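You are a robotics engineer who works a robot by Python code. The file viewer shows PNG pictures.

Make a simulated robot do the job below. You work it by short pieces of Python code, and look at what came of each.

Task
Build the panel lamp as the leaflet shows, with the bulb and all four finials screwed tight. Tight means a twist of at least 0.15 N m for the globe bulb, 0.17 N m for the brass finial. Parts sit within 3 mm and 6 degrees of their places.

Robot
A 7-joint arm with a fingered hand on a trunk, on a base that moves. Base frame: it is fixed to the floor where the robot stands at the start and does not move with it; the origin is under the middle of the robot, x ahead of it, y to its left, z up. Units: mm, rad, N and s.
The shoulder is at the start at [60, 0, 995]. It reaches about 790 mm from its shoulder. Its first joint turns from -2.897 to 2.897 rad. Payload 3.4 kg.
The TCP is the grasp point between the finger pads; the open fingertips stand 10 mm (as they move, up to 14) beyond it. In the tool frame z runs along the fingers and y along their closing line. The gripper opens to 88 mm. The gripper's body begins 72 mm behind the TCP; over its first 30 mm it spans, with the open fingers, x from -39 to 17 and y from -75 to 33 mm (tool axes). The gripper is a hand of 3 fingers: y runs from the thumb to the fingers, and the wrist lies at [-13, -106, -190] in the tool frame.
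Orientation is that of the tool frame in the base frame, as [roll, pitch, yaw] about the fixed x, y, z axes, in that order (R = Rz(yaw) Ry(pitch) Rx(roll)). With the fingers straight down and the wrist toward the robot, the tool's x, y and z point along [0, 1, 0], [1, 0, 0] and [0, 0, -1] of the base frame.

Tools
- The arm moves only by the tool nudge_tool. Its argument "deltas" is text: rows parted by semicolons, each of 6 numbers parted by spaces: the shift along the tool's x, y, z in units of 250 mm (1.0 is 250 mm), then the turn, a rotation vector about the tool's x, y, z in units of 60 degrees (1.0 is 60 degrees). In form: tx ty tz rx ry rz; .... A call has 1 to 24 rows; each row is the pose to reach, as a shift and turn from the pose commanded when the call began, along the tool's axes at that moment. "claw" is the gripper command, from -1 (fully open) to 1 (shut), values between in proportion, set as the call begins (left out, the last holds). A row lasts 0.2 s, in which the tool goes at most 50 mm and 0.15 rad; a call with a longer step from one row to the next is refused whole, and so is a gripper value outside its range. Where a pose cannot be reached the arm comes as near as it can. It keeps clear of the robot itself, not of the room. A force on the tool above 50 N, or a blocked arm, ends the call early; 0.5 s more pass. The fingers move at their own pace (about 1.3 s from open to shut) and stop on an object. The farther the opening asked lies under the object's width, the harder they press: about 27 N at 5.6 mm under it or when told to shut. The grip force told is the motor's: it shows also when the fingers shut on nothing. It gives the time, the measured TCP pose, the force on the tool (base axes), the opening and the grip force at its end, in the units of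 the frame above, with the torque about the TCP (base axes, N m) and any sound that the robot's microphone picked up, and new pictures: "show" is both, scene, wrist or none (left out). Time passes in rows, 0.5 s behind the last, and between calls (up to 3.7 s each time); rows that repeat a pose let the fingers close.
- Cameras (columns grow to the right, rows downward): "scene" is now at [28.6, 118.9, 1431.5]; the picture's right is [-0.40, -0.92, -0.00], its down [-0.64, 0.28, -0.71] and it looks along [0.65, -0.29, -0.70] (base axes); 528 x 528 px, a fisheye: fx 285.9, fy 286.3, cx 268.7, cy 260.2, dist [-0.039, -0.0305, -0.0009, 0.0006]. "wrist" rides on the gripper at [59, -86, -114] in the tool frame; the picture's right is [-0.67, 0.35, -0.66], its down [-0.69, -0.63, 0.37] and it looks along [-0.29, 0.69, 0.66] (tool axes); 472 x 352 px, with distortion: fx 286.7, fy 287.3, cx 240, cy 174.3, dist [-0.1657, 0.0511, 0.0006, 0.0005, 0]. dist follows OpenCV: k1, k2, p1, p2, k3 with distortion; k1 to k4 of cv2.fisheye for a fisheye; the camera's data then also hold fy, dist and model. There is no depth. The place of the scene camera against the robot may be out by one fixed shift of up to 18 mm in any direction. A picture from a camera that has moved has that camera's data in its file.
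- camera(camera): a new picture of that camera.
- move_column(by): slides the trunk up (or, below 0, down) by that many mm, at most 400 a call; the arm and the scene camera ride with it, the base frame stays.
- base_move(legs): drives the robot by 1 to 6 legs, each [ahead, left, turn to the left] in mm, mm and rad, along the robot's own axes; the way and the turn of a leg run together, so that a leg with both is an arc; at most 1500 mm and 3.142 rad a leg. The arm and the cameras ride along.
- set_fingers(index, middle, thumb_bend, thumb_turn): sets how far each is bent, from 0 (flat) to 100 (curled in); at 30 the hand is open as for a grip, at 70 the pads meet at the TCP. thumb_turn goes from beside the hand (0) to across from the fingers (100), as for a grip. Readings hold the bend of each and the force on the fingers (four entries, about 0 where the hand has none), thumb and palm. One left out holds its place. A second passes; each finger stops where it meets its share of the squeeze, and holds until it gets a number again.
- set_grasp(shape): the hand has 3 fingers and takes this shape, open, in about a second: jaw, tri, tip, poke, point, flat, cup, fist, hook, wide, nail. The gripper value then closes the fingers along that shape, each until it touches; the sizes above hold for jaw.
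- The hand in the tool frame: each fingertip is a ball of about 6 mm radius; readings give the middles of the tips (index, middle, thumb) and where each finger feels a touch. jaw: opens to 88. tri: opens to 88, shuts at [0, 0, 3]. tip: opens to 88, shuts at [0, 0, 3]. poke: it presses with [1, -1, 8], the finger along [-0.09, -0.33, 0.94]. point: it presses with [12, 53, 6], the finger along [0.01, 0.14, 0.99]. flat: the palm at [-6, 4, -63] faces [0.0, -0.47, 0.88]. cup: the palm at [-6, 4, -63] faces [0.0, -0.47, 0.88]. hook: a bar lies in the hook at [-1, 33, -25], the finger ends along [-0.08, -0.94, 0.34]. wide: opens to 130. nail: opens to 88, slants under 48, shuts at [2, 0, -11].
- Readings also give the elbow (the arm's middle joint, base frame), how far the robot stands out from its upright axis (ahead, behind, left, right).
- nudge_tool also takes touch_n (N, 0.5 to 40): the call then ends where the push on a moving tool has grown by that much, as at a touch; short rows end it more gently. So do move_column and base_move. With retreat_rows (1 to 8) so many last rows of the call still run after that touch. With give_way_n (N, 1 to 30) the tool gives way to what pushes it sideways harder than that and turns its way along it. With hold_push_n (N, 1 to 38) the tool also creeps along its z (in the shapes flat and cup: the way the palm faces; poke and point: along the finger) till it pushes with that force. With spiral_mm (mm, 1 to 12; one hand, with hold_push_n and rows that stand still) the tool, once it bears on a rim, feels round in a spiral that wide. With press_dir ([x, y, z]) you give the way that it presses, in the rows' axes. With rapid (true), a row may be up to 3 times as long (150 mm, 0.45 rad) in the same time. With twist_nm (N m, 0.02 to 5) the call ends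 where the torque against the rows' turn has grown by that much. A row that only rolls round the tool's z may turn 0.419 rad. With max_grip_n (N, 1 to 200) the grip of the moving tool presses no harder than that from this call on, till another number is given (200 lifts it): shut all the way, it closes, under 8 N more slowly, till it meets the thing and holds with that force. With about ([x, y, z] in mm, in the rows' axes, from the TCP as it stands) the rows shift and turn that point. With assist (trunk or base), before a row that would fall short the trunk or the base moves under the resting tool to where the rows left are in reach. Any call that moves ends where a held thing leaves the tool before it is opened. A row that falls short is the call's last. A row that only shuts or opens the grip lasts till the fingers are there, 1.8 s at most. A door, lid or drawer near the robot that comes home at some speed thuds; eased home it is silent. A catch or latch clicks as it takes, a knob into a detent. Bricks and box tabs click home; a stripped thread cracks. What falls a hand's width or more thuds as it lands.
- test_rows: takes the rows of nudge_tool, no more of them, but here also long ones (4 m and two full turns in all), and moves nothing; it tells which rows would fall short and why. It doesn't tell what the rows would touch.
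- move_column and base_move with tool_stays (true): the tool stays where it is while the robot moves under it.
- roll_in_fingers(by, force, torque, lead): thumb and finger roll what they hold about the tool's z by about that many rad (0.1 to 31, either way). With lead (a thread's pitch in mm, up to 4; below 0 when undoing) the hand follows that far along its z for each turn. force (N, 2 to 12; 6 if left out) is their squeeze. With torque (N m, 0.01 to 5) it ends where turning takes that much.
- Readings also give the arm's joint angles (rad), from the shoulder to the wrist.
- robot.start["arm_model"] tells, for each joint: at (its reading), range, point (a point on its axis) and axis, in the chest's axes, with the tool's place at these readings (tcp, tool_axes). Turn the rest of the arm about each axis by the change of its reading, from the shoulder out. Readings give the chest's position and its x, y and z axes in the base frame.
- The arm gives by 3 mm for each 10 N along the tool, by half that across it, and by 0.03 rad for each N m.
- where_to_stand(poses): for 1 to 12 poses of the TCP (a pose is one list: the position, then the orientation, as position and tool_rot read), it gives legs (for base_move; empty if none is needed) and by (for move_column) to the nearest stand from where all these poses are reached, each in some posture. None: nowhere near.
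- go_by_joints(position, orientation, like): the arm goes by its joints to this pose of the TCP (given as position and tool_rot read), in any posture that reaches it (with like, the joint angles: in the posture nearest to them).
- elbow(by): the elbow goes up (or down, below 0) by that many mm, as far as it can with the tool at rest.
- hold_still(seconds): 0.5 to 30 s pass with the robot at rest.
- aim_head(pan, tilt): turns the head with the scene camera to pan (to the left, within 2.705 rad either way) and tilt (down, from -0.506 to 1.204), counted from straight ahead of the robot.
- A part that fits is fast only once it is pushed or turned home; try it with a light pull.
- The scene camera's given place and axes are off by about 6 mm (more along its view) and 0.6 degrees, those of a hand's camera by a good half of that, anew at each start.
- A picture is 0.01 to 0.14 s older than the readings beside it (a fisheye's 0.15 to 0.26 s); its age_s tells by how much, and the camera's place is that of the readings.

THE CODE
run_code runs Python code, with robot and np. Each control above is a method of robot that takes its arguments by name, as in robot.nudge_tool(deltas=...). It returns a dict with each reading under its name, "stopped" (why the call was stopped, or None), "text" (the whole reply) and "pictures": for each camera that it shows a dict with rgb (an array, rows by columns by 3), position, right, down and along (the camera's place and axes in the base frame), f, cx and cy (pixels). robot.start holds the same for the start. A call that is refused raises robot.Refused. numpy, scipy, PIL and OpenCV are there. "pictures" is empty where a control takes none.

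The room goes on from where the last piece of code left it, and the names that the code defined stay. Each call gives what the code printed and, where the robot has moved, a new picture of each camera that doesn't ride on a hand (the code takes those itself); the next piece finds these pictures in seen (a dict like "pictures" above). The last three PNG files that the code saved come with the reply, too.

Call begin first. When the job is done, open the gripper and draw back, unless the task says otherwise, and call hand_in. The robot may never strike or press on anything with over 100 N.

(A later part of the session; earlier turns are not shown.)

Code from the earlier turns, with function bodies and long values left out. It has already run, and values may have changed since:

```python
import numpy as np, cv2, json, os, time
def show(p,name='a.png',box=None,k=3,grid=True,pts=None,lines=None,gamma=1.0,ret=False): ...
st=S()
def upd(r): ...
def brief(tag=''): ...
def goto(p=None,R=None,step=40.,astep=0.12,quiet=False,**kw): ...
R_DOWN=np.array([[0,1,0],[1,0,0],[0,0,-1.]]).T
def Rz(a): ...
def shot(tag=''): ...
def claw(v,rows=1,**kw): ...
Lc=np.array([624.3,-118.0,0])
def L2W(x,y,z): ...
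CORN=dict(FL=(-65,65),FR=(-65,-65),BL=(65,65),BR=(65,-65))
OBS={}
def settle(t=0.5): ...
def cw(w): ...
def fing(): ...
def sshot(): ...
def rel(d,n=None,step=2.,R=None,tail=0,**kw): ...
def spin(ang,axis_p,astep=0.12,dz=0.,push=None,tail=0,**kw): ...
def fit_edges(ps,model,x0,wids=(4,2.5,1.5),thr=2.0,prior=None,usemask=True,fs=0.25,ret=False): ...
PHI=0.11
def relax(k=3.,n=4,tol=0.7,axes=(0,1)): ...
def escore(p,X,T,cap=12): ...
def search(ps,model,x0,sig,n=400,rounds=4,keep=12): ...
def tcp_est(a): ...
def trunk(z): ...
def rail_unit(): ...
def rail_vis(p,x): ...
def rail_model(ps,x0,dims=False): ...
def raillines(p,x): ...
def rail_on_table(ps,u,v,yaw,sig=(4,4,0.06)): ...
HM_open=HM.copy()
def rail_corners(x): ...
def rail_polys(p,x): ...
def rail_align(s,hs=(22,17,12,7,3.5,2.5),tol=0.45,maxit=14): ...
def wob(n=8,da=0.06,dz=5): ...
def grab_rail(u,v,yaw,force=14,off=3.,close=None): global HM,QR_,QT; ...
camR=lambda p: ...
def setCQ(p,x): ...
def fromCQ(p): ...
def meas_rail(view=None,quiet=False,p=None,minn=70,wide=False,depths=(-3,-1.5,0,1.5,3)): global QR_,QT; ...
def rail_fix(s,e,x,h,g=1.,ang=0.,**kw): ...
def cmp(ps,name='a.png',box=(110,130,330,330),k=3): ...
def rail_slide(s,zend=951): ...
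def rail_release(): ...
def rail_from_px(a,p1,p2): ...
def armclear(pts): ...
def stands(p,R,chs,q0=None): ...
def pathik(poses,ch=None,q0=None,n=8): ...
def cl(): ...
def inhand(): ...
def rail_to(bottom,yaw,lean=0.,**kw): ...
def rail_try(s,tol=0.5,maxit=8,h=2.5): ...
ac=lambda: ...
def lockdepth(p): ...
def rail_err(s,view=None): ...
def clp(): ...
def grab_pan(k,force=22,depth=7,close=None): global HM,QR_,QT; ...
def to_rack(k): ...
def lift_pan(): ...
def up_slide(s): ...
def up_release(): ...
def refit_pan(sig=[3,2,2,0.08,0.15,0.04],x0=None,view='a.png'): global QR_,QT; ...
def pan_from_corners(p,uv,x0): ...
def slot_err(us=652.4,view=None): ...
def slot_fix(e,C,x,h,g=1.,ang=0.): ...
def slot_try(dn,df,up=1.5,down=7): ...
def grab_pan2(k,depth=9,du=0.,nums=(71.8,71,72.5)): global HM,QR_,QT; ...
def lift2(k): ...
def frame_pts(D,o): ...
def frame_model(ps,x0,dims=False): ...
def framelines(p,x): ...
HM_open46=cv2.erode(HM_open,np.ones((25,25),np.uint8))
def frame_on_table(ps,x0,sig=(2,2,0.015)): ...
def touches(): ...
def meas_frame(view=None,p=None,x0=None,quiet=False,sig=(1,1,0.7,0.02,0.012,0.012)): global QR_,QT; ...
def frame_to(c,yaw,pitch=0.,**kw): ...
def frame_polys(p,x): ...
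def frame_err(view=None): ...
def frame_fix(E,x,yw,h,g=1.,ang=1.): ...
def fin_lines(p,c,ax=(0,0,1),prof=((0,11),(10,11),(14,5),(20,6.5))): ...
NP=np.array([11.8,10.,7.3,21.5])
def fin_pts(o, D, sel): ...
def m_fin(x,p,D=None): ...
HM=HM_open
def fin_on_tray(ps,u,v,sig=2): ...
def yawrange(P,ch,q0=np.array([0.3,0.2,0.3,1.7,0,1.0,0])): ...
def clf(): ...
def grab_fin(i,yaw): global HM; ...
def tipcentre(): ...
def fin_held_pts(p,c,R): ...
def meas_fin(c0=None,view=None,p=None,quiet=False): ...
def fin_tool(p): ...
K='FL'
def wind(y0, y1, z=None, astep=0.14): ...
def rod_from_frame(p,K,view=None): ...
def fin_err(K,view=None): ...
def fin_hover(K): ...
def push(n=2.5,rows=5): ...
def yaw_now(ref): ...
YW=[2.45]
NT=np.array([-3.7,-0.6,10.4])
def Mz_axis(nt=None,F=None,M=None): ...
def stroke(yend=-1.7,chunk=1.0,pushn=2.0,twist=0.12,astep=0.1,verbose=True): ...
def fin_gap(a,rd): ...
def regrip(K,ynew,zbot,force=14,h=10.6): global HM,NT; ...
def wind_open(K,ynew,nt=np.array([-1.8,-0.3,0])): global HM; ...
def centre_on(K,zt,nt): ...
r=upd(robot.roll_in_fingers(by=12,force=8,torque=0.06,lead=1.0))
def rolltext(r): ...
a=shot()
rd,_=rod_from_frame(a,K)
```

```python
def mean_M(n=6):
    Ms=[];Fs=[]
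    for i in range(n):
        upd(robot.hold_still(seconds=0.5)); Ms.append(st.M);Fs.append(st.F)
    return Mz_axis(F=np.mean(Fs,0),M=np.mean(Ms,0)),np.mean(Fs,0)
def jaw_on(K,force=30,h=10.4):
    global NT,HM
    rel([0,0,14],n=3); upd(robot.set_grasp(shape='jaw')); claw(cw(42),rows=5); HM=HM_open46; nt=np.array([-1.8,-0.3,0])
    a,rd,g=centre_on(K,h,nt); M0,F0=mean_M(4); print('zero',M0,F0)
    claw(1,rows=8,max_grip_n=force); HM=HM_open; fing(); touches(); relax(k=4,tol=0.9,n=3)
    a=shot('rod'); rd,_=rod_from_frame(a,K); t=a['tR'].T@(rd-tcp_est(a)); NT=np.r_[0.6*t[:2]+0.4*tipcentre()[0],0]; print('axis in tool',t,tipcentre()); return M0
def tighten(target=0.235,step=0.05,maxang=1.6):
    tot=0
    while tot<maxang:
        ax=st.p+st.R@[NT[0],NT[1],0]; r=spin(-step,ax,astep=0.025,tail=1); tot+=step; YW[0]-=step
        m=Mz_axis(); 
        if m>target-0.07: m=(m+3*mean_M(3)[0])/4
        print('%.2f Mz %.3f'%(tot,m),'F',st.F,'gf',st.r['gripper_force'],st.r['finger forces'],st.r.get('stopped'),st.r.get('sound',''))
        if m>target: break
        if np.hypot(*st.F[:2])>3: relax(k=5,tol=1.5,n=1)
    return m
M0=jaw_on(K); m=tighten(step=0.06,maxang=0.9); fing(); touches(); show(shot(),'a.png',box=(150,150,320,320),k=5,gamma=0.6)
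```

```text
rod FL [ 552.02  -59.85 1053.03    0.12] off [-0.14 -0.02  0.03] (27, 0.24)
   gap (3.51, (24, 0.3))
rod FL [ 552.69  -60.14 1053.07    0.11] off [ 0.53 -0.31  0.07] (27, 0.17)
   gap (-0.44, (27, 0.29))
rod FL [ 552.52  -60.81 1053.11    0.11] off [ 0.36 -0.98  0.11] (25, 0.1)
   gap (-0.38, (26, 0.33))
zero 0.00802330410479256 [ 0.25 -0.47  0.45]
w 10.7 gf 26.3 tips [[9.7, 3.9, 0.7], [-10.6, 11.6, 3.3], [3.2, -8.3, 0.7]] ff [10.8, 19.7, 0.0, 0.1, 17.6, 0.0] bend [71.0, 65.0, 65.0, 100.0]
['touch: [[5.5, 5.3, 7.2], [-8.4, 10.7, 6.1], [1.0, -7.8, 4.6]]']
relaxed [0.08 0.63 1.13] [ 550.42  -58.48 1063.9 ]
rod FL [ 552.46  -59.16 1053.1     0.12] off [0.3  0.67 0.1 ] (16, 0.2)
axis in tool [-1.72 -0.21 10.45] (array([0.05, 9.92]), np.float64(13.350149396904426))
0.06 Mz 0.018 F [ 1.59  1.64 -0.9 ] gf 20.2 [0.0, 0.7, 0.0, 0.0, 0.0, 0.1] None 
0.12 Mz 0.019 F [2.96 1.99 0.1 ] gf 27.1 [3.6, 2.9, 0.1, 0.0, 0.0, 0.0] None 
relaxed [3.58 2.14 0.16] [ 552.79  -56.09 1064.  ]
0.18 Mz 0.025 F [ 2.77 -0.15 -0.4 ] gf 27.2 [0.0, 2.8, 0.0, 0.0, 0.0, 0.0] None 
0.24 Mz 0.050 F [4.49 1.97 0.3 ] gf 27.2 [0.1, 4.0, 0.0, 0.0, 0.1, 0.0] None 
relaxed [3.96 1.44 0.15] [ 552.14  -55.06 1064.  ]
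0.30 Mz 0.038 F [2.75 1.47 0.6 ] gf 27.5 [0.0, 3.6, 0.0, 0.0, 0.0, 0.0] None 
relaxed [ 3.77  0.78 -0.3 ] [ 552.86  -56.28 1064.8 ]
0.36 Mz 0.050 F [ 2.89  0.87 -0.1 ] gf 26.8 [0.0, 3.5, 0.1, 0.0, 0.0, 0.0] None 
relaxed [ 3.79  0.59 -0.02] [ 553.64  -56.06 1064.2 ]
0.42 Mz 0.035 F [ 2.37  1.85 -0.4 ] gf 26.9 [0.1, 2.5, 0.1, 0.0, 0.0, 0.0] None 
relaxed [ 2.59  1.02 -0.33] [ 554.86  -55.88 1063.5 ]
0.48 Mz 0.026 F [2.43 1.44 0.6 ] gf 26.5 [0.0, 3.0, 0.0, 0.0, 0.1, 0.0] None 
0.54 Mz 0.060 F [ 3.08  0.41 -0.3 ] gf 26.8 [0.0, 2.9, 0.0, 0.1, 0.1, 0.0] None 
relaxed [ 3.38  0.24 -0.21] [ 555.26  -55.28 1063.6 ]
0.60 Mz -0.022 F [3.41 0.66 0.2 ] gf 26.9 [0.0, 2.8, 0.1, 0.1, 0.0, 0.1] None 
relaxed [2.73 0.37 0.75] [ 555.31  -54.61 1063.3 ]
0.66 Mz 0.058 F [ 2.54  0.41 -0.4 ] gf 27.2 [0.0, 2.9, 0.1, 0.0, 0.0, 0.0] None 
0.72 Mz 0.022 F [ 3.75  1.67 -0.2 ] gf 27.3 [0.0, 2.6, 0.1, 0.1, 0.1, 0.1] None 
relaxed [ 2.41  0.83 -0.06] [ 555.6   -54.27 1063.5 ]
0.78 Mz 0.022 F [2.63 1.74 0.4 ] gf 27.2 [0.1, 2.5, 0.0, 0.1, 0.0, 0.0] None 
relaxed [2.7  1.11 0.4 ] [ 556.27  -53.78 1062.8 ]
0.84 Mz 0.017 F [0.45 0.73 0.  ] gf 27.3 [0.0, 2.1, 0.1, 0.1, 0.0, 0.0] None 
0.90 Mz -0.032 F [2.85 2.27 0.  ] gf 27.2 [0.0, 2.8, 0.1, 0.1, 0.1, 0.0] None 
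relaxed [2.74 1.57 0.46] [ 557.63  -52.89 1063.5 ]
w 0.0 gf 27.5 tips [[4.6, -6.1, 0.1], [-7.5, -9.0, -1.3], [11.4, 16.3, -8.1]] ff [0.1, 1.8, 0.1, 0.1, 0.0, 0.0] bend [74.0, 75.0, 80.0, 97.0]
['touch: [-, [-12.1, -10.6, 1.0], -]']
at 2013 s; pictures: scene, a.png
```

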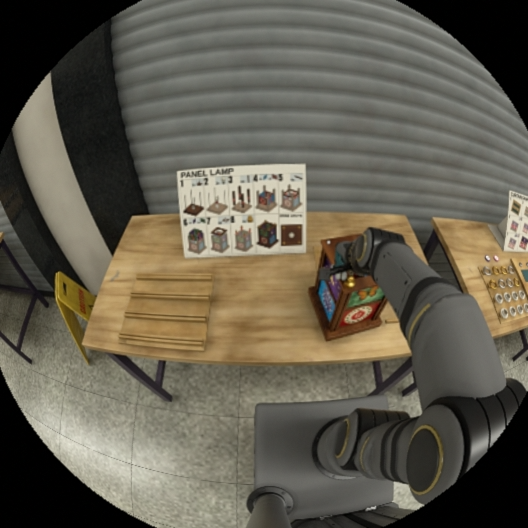

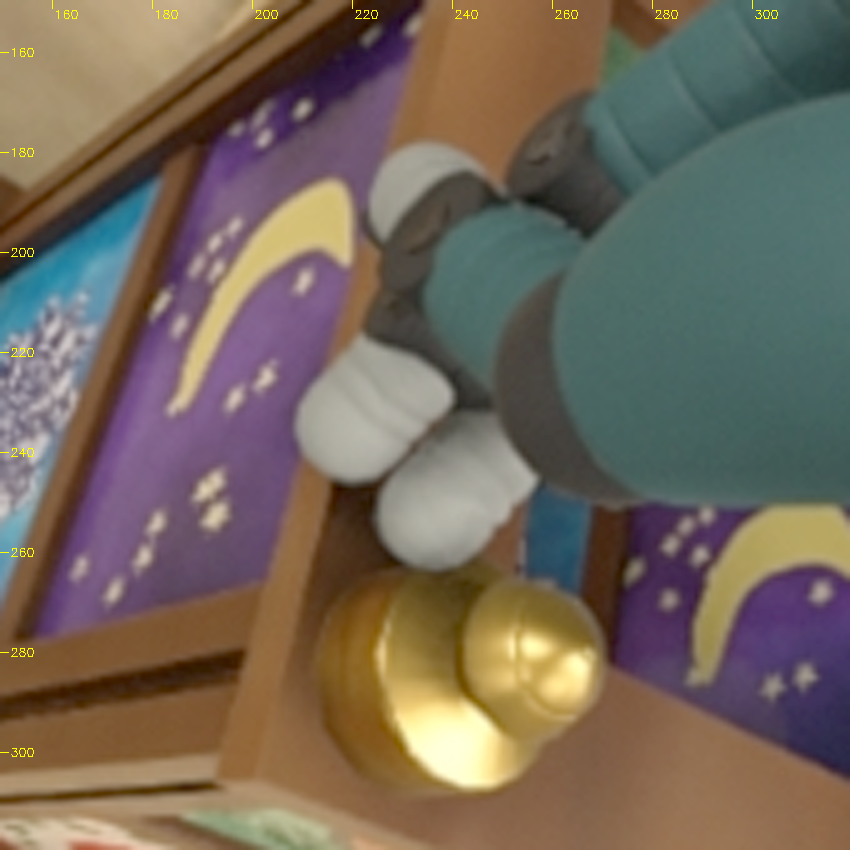

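```python
import inspect
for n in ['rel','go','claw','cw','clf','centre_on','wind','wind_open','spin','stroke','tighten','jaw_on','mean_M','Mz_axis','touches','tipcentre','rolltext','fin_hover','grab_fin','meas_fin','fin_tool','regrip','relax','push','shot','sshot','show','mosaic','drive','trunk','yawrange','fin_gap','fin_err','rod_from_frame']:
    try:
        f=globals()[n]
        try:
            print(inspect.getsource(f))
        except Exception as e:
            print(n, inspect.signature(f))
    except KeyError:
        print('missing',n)
r=robot.hold_still(seconds=0.5); upd(r); print(r['text'])
```

```text
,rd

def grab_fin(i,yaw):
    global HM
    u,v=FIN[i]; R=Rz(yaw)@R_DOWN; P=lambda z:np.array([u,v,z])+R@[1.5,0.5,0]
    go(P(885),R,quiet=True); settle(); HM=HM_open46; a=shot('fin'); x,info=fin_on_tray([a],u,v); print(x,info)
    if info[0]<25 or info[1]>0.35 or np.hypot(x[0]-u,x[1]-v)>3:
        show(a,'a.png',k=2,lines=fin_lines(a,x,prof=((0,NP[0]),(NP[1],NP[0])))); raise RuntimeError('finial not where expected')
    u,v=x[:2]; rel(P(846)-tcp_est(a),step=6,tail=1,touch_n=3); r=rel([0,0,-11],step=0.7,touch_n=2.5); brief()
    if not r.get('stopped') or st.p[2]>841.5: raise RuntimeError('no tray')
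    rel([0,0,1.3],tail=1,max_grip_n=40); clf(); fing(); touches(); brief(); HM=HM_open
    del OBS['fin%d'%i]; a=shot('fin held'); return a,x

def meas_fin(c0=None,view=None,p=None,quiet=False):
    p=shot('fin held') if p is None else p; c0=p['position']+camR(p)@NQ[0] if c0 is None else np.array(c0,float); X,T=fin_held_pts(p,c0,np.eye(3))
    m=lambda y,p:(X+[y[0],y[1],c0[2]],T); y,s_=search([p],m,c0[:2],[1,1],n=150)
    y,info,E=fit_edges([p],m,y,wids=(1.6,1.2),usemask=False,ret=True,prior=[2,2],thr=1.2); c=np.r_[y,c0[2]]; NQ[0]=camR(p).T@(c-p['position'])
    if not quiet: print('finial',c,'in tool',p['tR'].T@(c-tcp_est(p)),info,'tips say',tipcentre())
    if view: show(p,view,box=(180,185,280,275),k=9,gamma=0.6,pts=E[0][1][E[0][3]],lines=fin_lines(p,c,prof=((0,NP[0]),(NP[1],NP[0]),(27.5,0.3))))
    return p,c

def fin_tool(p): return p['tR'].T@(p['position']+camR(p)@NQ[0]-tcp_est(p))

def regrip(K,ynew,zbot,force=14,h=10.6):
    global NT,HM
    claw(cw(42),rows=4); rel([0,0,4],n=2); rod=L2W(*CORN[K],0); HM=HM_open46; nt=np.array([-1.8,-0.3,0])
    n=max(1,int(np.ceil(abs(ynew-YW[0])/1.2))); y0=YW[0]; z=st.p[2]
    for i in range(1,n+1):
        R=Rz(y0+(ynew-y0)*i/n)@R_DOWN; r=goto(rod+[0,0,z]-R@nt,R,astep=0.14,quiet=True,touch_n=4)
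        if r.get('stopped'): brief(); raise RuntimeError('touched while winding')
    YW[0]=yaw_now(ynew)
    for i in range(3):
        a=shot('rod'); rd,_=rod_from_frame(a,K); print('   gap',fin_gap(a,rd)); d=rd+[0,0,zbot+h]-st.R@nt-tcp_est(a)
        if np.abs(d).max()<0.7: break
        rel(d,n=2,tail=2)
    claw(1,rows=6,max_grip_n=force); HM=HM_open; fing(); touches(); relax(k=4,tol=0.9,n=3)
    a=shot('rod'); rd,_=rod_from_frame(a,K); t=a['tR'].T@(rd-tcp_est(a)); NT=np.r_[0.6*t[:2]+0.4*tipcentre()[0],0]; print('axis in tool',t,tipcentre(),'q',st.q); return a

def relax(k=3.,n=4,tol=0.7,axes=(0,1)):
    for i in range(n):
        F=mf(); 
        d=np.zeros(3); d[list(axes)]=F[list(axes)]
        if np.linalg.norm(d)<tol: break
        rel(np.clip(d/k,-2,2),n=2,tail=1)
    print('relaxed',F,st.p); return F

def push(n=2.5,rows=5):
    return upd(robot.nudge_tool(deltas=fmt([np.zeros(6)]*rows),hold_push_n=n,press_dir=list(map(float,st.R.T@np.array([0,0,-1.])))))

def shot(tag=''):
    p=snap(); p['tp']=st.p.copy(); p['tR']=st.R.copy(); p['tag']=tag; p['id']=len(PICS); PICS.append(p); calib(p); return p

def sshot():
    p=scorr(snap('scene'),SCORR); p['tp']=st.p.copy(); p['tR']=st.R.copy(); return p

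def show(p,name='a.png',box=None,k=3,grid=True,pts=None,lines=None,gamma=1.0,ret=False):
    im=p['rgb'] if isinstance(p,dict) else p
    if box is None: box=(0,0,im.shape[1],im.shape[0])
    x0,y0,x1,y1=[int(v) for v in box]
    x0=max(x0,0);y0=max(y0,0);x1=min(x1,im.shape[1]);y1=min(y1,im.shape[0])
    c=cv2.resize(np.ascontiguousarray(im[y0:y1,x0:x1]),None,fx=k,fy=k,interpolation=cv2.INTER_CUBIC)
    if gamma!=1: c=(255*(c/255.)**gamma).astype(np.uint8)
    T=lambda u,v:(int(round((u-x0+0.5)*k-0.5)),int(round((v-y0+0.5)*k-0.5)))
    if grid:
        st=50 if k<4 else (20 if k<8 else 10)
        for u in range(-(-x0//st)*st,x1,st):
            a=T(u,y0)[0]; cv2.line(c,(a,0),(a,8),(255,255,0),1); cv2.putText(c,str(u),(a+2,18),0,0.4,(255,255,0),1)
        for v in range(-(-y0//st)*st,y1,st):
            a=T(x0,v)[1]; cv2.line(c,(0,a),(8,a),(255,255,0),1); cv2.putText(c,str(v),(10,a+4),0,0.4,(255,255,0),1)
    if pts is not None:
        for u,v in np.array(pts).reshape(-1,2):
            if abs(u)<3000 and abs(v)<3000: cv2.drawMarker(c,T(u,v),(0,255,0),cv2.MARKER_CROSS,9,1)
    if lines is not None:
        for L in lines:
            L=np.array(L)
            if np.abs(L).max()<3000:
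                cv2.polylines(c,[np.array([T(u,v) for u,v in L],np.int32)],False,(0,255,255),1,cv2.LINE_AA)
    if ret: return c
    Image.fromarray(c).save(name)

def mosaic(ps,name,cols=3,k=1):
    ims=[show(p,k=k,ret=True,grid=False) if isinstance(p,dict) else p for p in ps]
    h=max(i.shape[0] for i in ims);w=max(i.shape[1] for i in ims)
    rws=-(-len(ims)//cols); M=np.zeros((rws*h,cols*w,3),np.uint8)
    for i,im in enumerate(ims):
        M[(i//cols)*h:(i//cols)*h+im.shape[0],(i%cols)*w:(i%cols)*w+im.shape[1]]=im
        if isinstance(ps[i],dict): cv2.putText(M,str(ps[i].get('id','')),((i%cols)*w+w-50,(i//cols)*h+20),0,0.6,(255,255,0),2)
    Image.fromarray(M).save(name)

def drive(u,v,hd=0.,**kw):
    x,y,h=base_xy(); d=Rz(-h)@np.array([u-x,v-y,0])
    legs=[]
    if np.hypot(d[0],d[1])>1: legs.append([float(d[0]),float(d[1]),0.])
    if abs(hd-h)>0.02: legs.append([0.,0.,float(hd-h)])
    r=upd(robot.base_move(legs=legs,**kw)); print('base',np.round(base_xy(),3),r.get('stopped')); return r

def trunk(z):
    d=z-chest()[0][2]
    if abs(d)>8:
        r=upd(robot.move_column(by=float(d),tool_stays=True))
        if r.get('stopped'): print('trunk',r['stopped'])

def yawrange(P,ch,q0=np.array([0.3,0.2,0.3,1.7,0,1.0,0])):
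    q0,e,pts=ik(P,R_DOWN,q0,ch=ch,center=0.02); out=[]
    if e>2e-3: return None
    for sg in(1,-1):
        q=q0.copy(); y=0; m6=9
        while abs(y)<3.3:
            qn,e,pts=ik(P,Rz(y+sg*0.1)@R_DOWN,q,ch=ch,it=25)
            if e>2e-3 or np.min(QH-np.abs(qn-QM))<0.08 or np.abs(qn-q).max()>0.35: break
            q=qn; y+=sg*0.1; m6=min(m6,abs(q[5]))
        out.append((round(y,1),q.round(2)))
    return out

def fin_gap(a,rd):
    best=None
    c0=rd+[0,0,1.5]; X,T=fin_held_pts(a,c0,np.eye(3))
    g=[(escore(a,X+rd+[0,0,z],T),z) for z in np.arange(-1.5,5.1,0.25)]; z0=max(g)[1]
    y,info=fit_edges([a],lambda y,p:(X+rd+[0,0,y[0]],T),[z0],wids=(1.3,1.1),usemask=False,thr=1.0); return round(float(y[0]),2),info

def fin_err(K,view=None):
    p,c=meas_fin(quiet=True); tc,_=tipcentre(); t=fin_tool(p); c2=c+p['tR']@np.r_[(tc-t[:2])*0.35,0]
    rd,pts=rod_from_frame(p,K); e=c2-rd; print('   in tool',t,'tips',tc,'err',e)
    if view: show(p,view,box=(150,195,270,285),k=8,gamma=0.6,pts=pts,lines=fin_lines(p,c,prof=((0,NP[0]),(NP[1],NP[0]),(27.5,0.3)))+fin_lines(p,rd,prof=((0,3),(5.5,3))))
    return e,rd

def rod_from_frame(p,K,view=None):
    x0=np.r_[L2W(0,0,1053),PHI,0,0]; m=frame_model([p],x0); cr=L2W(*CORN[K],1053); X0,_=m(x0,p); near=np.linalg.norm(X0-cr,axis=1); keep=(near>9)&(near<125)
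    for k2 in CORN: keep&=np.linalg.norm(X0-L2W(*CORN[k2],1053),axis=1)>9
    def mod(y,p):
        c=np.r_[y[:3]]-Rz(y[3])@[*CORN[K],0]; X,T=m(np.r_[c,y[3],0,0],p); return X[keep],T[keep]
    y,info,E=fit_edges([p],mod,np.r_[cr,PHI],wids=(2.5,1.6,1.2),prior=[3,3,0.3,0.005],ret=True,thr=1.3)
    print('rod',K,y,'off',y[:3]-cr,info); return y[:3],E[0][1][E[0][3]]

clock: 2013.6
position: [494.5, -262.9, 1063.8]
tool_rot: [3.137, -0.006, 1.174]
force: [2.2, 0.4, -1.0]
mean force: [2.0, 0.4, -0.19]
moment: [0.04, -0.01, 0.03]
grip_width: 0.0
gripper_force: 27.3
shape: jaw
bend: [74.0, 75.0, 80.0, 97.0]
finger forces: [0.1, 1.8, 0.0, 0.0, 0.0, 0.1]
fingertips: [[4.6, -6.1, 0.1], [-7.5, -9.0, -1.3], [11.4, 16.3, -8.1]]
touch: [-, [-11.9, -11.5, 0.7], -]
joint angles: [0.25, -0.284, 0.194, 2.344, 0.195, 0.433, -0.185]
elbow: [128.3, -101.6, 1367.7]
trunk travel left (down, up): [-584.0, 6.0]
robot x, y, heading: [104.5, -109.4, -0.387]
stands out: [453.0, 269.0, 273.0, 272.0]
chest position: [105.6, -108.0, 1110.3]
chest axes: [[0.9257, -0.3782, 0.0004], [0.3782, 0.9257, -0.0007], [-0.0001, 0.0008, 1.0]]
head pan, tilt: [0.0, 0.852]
at 2014 s; pictures: scene
```

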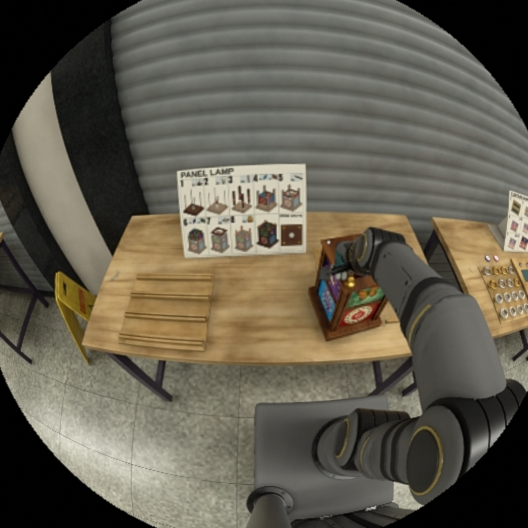

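```python
a=shot('look'); show(a,'a.png',k=2)
print(st.p,tcp_est(a),L2W(*CORN['FL'],1053), a['tR'].T@(L2W(*CORN['FL'],1053)-tcp_est(a)))
show(a,'b.png',box=(130,150,330,320),k=5,gamma=0.6,lines=fin_lines(a,L2W(*CORN['FL'],1053),prof=((0,NP[0]),(NP[1],NP[0]),(27.5,0.3))))
s=sshot(); show(s,'c.png',box=(290,210,410,350),k=7,gamma=0.7)
```

```text
[ 557.54  -52.93 1063.8 ] [ 556.74  -53.28 1064.4 ] [ 552.16  -59.83 1053.  ] [-6.63 -4.62 11.34]
at 2014 s; pictures: a.png, b.png, c.png
```

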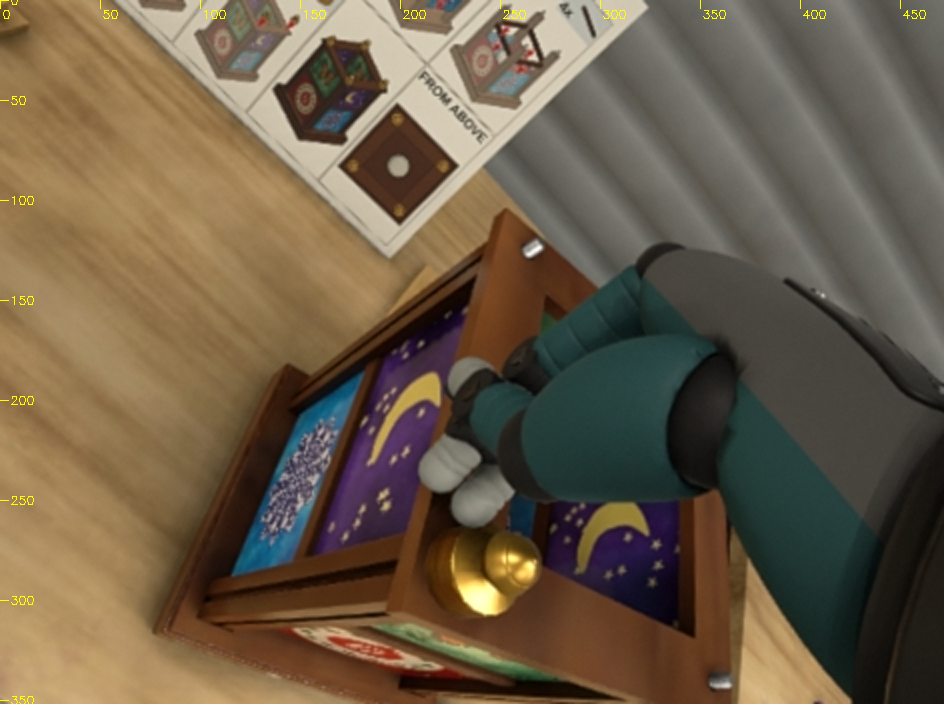

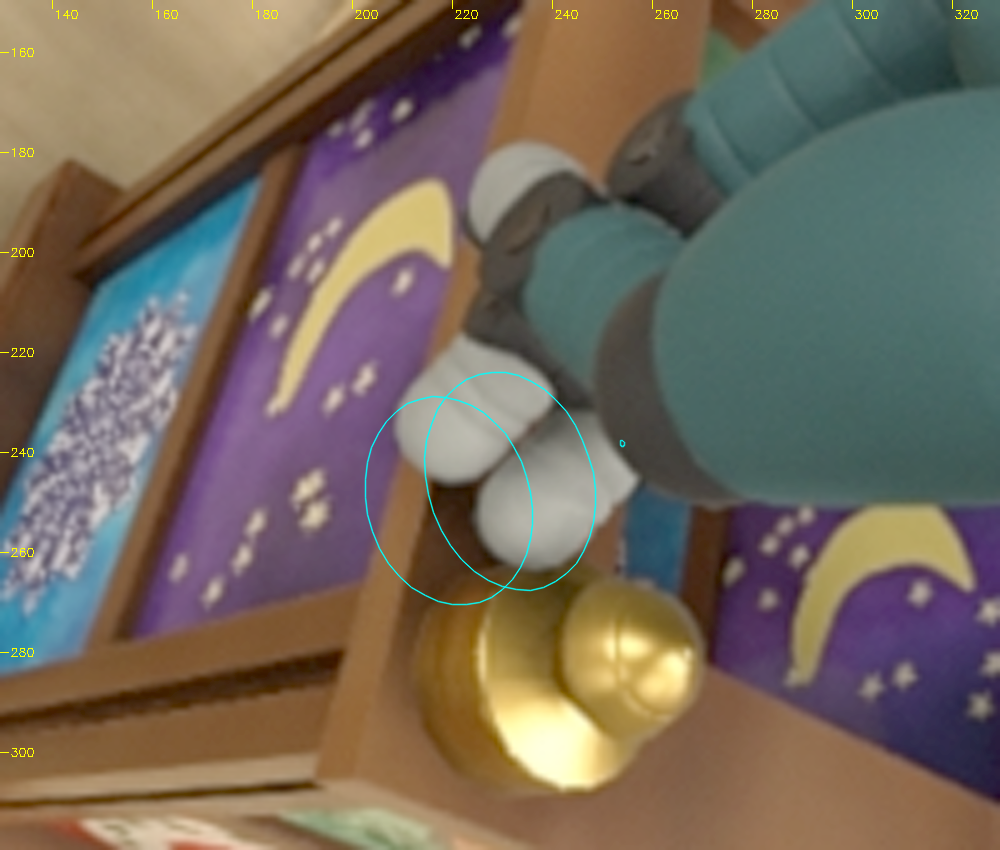

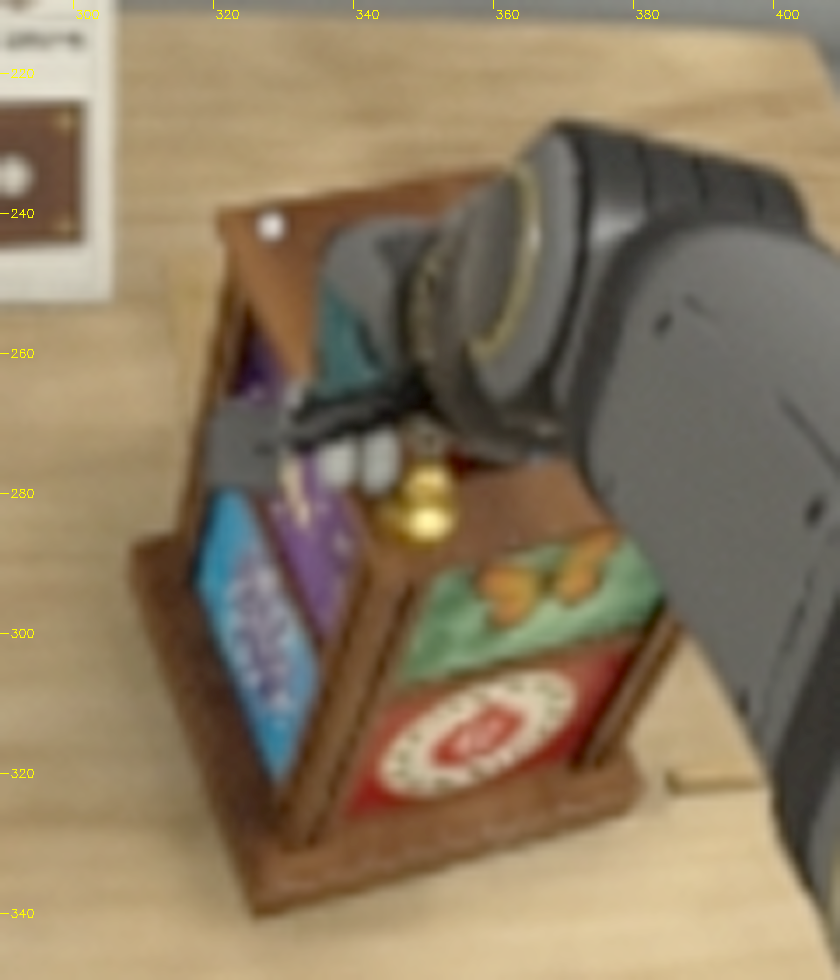

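```python
for i in range(6):
    r=rel([1.6,1.3,0],n=2,tail=2); print(st.p,st.F,r['finger forces'],r.get('stopped'))
    if r['finger forces'][1]<0.3 and np.hypot(*st.F[:2])<0.8: break
a=shot('look'); show(a,'a.png',k=2,lines=fin_lines(a,L2W(*CORN['FL'],1053),prof=((0,NP[0]),(NP[1],NP[0]),(27.5,0.3))))
```

```text
[ 558.96  -52.44 1063.6 ] [0.32 0.02 0.4 ] [0.0, 0.1, 0.1, 0.0, 0.0, 0.0] None
at 2015 s; pictures: scene, a.png
```

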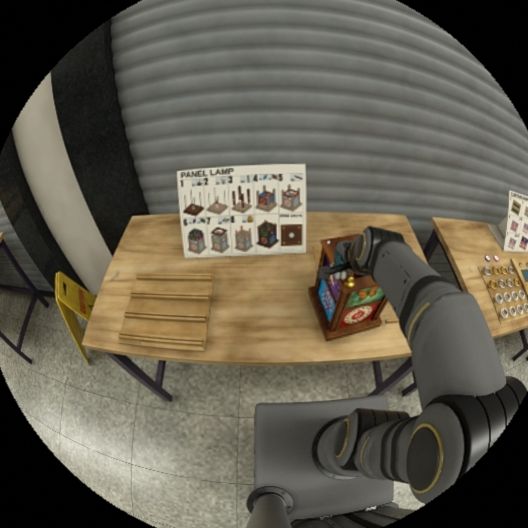

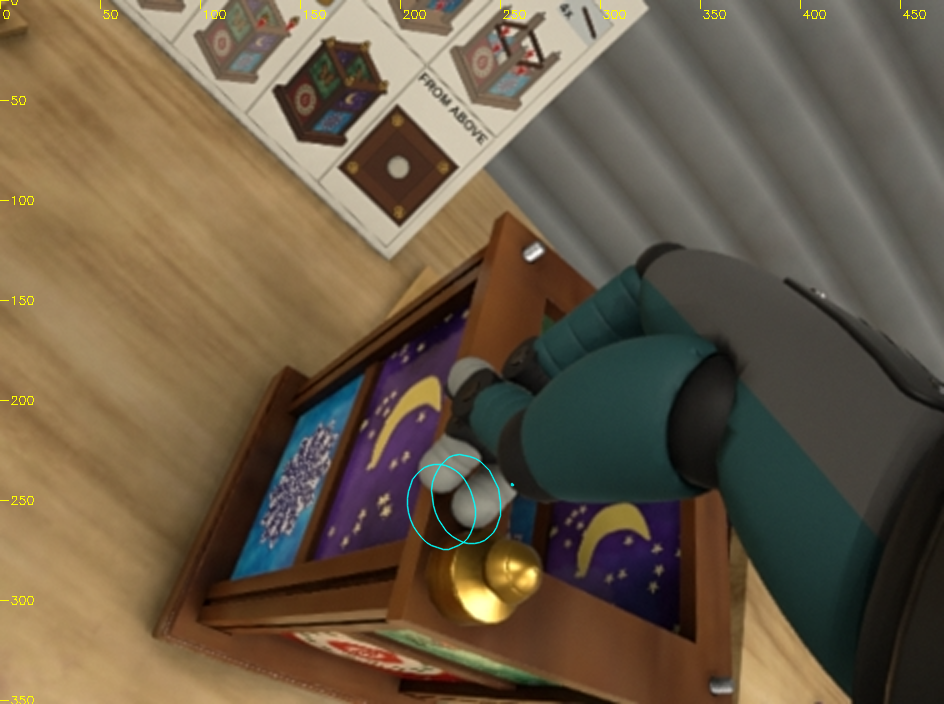

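```python
rel([2,1.5,0],n=2,tail=1); r=rel([3,2,40],step=3,touch_n=2.5); brief()
claw(cw(42),rows=7,max_grip_n=40); fing(); HM=HM_open46
a=shot('lamp'); s=sshot()
x0=np.r_[L2W(0,0,1053),PHI,0,0]; m=frame_model([a],x0)
best=None
for i in range(3):
    y,s_=search([a],lambda y,p:m(np.r_[y[0],y[1],1053,y[2],0,0],p),np.r_[x0[:2]+[-8,-8],PHI],[8,8,0.06],n=800); print(y,s_)
    if best is None or s_>best[1]: best=(y,s_)
y=best[0]; x=np.r_[y[0],y[1],1053,y[2],0,0]; m=frame_model([a],x)
x,info,E=fit_edges([a],m,x,wids=(2.2,1.5,1.2),ret=True,prior=[3,3,1,.05,.01,.01],thr=1.3); print(x,info)
show(a,'a.png',k=2.5,gamma=0.7,pts=E[0][1][E[0][3]],lines=framelines(a,x))
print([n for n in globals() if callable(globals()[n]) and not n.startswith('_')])
```

```text
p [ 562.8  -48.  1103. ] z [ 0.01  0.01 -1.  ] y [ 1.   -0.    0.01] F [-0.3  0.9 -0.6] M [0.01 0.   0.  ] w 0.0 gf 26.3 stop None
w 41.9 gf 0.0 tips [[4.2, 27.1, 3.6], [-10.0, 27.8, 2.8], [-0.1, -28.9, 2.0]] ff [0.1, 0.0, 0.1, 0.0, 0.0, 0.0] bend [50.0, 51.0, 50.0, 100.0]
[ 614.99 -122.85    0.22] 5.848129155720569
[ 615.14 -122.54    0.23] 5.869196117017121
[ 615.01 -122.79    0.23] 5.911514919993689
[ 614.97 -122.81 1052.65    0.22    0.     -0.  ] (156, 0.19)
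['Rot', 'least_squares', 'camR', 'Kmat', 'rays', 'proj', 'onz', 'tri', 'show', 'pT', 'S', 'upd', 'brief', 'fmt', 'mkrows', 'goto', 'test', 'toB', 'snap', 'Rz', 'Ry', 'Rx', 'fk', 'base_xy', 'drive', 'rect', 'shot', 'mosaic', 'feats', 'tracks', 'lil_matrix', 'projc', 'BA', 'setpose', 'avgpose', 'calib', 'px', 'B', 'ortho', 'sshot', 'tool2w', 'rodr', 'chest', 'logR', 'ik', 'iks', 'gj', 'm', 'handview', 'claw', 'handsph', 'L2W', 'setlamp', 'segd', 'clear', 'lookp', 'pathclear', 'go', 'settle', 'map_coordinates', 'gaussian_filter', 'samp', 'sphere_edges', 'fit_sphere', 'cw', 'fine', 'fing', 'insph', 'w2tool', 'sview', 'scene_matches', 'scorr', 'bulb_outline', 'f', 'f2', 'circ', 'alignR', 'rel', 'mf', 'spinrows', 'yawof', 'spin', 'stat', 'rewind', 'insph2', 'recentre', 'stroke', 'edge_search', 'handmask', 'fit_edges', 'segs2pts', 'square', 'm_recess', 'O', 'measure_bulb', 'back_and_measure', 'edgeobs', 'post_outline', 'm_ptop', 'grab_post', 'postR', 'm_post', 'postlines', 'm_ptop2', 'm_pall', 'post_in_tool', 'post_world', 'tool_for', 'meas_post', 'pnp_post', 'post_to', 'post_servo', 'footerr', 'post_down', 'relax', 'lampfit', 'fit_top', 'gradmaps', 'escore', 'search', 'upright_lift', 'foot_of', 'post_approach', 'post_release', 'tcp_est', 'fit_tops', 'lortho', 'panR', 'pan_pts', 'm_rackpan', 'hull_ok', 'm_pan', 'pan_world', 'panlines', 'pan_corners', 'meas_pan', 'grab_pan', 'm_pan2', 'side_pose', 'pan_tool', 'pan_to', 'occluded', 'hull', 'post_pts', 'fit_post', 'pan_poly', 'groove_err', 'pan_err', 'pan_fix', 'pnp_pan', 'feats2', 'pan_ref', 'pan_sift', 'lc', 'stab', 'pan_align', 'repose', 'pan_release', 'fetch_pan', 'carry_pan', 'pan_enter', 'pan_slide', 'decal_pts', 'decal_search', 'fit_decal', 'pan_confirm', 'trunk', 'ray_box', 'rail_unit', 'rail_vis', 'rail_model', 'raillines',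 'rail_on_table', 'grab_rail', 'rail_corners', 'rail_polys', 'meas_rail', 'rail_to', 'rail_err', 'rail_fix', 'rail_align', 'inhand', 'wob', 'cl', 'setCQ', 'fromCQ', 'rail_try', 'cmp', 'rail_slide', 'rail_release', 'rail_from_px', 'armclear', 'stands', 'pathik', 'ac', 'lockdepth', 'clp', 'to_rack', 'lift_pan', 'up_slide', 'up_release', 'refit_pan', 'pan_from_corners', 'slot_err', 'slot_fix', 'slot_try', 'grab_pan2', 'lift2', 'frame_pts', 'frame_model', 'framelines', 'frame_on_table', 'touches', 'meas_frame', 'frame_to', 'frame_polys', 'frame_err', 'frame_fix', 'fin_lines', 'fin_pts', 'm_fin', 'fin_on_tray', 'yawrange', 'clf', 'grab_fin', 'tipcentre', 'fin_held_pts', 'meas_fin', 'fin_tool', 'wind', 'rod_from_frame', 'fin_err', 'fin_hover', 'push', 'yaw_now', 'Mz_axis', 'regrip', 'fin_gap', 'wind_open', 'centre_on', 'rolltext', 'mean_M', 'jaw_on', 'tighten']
at 2021 s; pictures: scene, a.png
```

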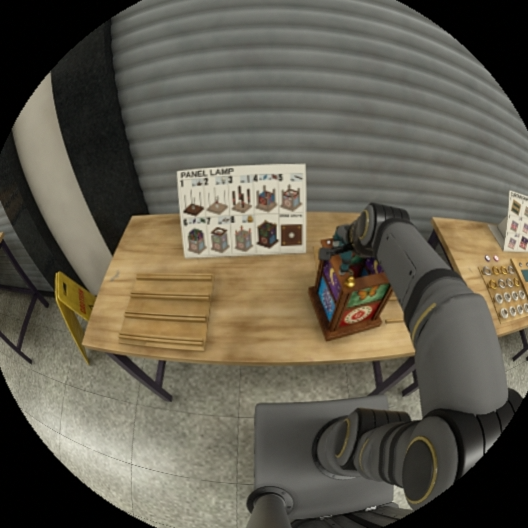

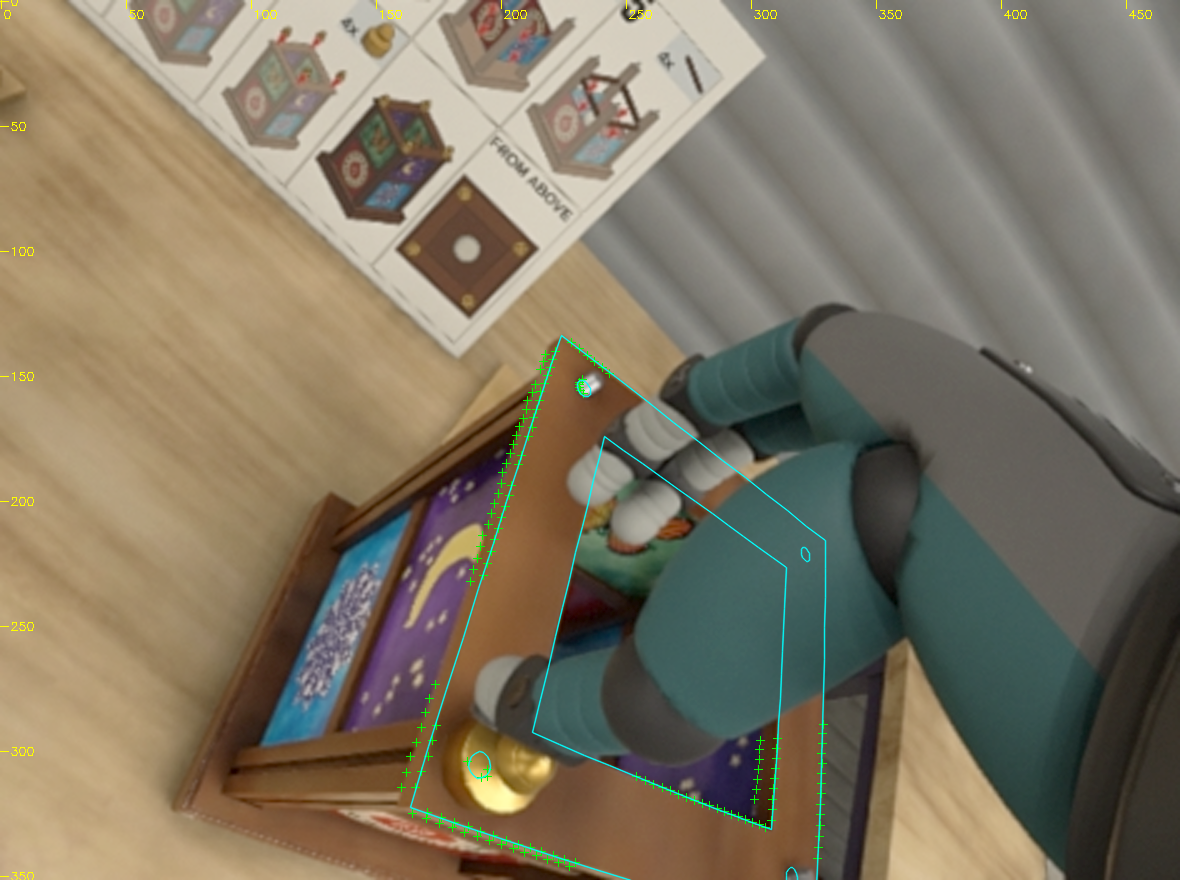

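```python
LAMPKEYS=('rod','bulb','post','lamp','frame','wall','base','mfin')
def movelamp(c,phi):
    global Lc,PHI
    c=np.r_[c[0],c[1],0.]; R=Rz(phi-PHI)
    for k in list(OBS):
        if k.startswith(LAMPKEYS):
            a,b,r_=OBS[k]; OBS[k]=(c+R@(a-Lc),c+R@(b-Lc),r_)
    Lc=c; PHI=float(phi)
LC0=Lc.copy(); PHI0=PHI; print(LC0)
def lamp_now(a=None,view=None,sig=(3,3,0.02),upd_=True):
    a=shot('lamp') if a is None else a
    x0=np.r_[L2W(0,0,1053),PHI,0,0]; m=frame_model([a],x0); X0,_=m(x0,a); keep=np.ones(len(X0),bool)
    for k2 in CORN: keep&=np.linalg.norm(X0-L2W(*CORN[k2],1053),axis=1)>9
    def mod(y,p):
        X,T=m(np.r_[y[0],y[1],1053,y[2],0,0],p); return X[keep],T[keep]
    y,s_=search([a],mod,np.r_[x0[:2],PHI],list(sig),n=400)
    y,info,E=fit_edges([a],mod,y,wids=(2.2,1.5,1.2),ret=True,prior=[3,3,.03],thr=1.3); print('lamp',y[:2],'%.4f'%y[2],info,'score %.2f'%s_,'moved',y[:2]-Lc[:2],'%.3f'%(y[2]-PHI))
    if view: show(a,view,k=2.5,gamma=0.7,pts=E[0][1][E[0][3]],lines=framelines(a,np.r_[y[:2],1053,y[2],0,0]))
    if upd_ and info[0]>70: movelamp(y[:2],y[2])
    return y,info
movelamp(x[:2],x[3]); print(Lc,PHI)
lamp_now(a)
rod=L2W(*CORN['FL'],0); nt=np.array([-3.0,-0.4,0]); R=Rz(0.3)@R_DOWN
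goto(rod+[0,0,1100]-R@nt,R,touch_n=3); YW[0]=yaw_now(0.3); settle(); lamp_now(view='a.png')
```

```text
[ 623.9 -117.3    0. ]
[ 614.97 -122.81    0.  ] 0.22494836169585367
lamp [ 614.82 -122.63] 0.2259 (147, 0.19) score 6.95 moved [-0.15  0.18] 0.001
goto err 1.3 0.006 p [ 537.6  -70.6 1100.5] z [ 0. -0. -1.] y [0.95 0.3  0.  ] F [-0.  -0.7  0.3] M [ 0.    0.02 -0.03] w 41.6 gf 0.1 stop None
lamp [ 616.28 -122.39] 0.2267 (133, 0.14) score 7.90 moved [1.46 0.24] 0.001
at 2024 s; pictures: scene, a.png
```

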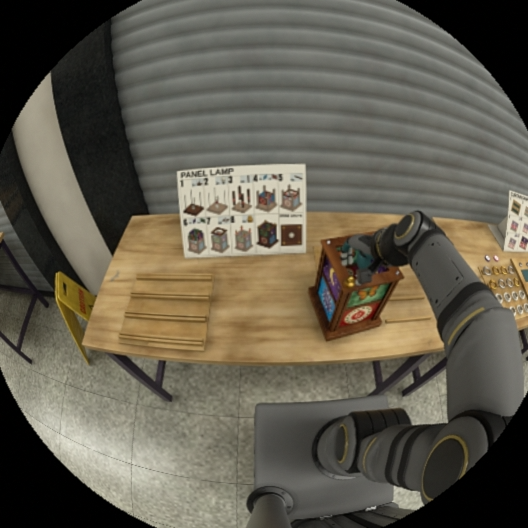

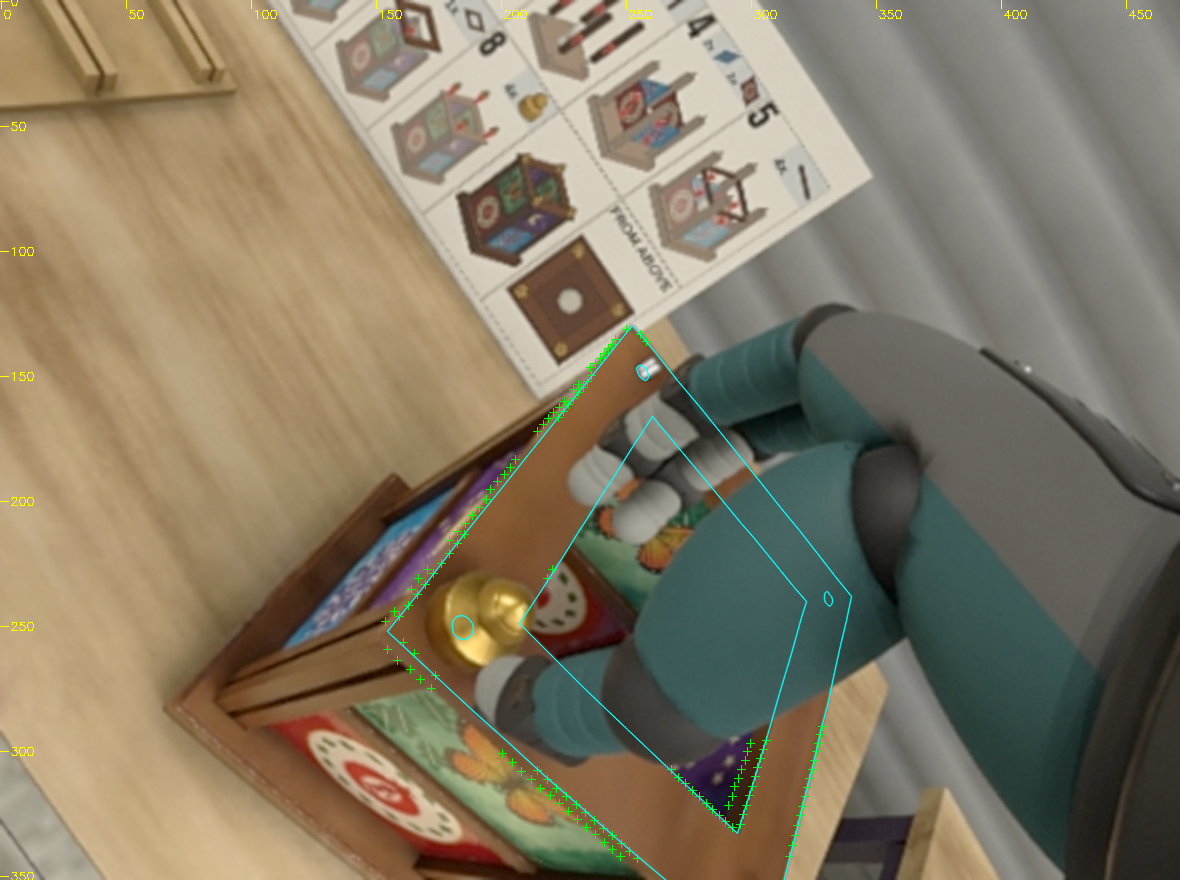

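```python
K='FL'; rod=L2W(*CORN[K],0)
r=goto(rod+[0,0,1068]-st.R@nt,st.R,step=5,touch_n=2.5)
a,rd,g=centre_on(K,10.3,nt); print(st.p,tcp_est(a),rd)
M0,F0=mean_M(6); print('zero',M0,F0)
show(a,'a.png',box=(130,150,330,320),k=5,gamma=0.6,lines=fin_lines(a,rd,prof=((0,NP[0]),(NP[1],NP[0]),(27.5,0.3))))
```

```text
goto err 1.4 0.008 p [ 536.8  -69.9 1067.4] z [-0. -0. -1.] y [ 0.95  0.3  -0.01] F [0.8 0.9 0.6] M [0.02 0.03 0.03] w 41.6 gf 0.1 stop None
rod FL [ 538.03  -73.39 1053.05    0.23] off [-0.31  0.27  0.05] (70, 0.17)
   gap (0.04, (26, 0.29))
rod FL [ 537.36  -73.82 1053.2     0.23] off [-0.98 -0.16  0.2 ] (67, 0.16)
   gap (0.03, (22, 0.22))
rod FL [ 536.97  -73.59 1053.83    0.24] off [-1.36  0.07  0.83] (69, 0.21)
   gap (-0.09, (29, 0.3))
[ 536.4   -70.59 1063.3 ] [ 536.59  -71.15 1064.17] [ 536.97  -73.59 1053.83]
zero -0.004290088200442589 [0.11 0.25 0.05]
at 2031 s; pictures: scene, a.png
```

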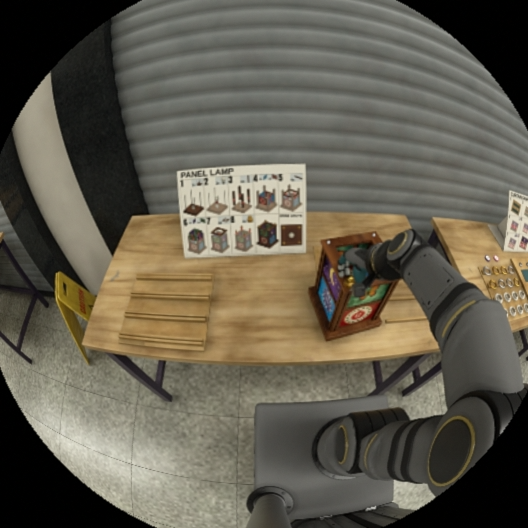

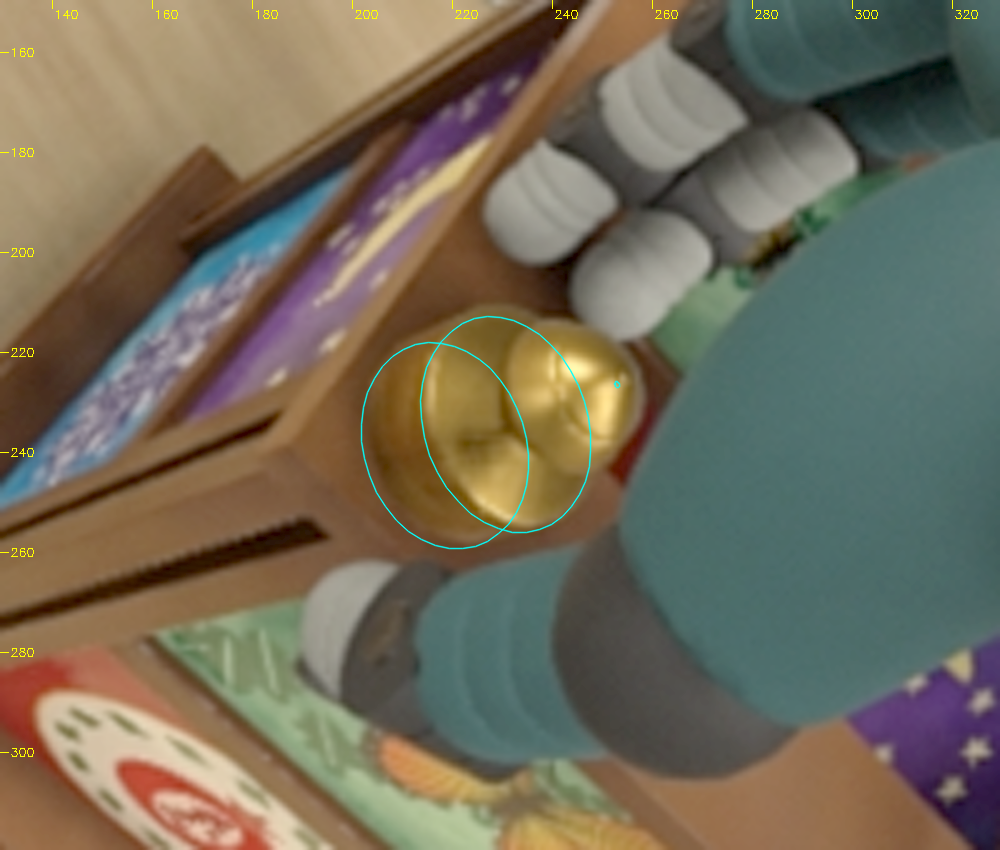

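```python
upd(robot.set_fingers(index=56,middle=56,thumb_bend=56)); fing(); touches(); brief()
upd(robot.set_fingers(index=60,middle=60,thumb_bend=60)); fing(); touches(); brief()
relax(k=4,tol=0.9,n=3)
upd(robot.set_fingers(index=66,middle=65.5,thumb_bend=66)); fing(); touches(); brief()
relax(k=4,tol=0.9,n=3); fing(); touches(); print(tipcentre(), mean_M(4))
HM=HM_open; a=shot('grip'); show(a,'a.png',box=(130,150,330,320),k=5,gamma=0.6,lines=fin_lines(a,rd,prof=((0,NP[0]),(NP[1],NP[0]),(27.5,0.3))))
```

```text
w 29.1 gf 0.1 tips [[4.9, 21.0, 4.4], [-10.1, 20.7, 2.8], [0.7, -21.6, 1.7]] ff [0.0, 0.0, 0.0, 0.0, 0.1, 0.1] bend [56.0, 56.0, 55.0, 100.0]
[]
 p [ 536.4  -70.6 1063.3] z [-0. -0. -1.] y [ 0.95  0.3  -0.01] F [-0.1  0.3  1.1] M [-0.01 -0.01  0.02] w 29.1 gf 0.1 stop None
w 19.8 gf 0.1 tips [[4.5, 16.6, 4.1], [-10.0, 16.7, 3.1], [2.0, -18.3, 2.0]] ff [0.0, 0.0, 0.0, 0.0, 0.1, 0.0] bend [60.0, 60.0, 59.0, 100.0]
[]
 p [ 536.4  -70.6 1063.3] z [-0. -0. -1.] y [ 0.95  0.3  -0.01] F [ 0.6 -0.3 -0.4] M [0.02 0.01 0.01] w 19.8 gf 0.1 stop None
relaxed [-0.39 -0.05 -0.1 ] [ 536.4   -70.59 1063.3 ]
w 8.0 gf 3.3 tips [[5.4, 9.4, 3.4], [-9.4, 13.4, 3.0], [1.6, -11.6, 1.5]] ff [1.9, 2.5, 0.1, 0.0, 2.1, 0.0] bend [66.0, 64.0, 64.0, 100.0]
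['touch: [[4.0, 10.1, 4.4], [-6.2, 10.6, 10.1], [-0.3, -11.5, 1.4]]']
 p [ 537.9  -70.3 1062.5] z [-0. -0. -1.] y [ 0.95  0.3  -0.01] F [1.3 2.8 1.3] M [ 0.04 -0.04  0.01] w 8.0 gf 3.3 stop None
relaxed [ 1.44 -1.4   0.72] [ 538.74  -70.49 1063.1 ]
w 8.4 gf 12.9 tips [[3.8, 11.0, 1.5], [-7.5, 12.9, 2.9], [-0.2, -11.9, 3.2]] ff [1.9, 10.7, 0.0, 0.1, 13.4, 0.0] bend [67.0, 64.0, 66.0, 100.0]
['touch: [[3.1, 9.0, 1.0], [-3.8, 11.2, 9.3], [0.2, -12.9, 4.3]]']
(array([-3.77,  0.52]), np.float64(12.926299766062042)) (np.float64(-0.07738501967202638), array([ 1.69, -1.84,  0.9 ]))
at 2042 s; pictures: scene, a.png
```

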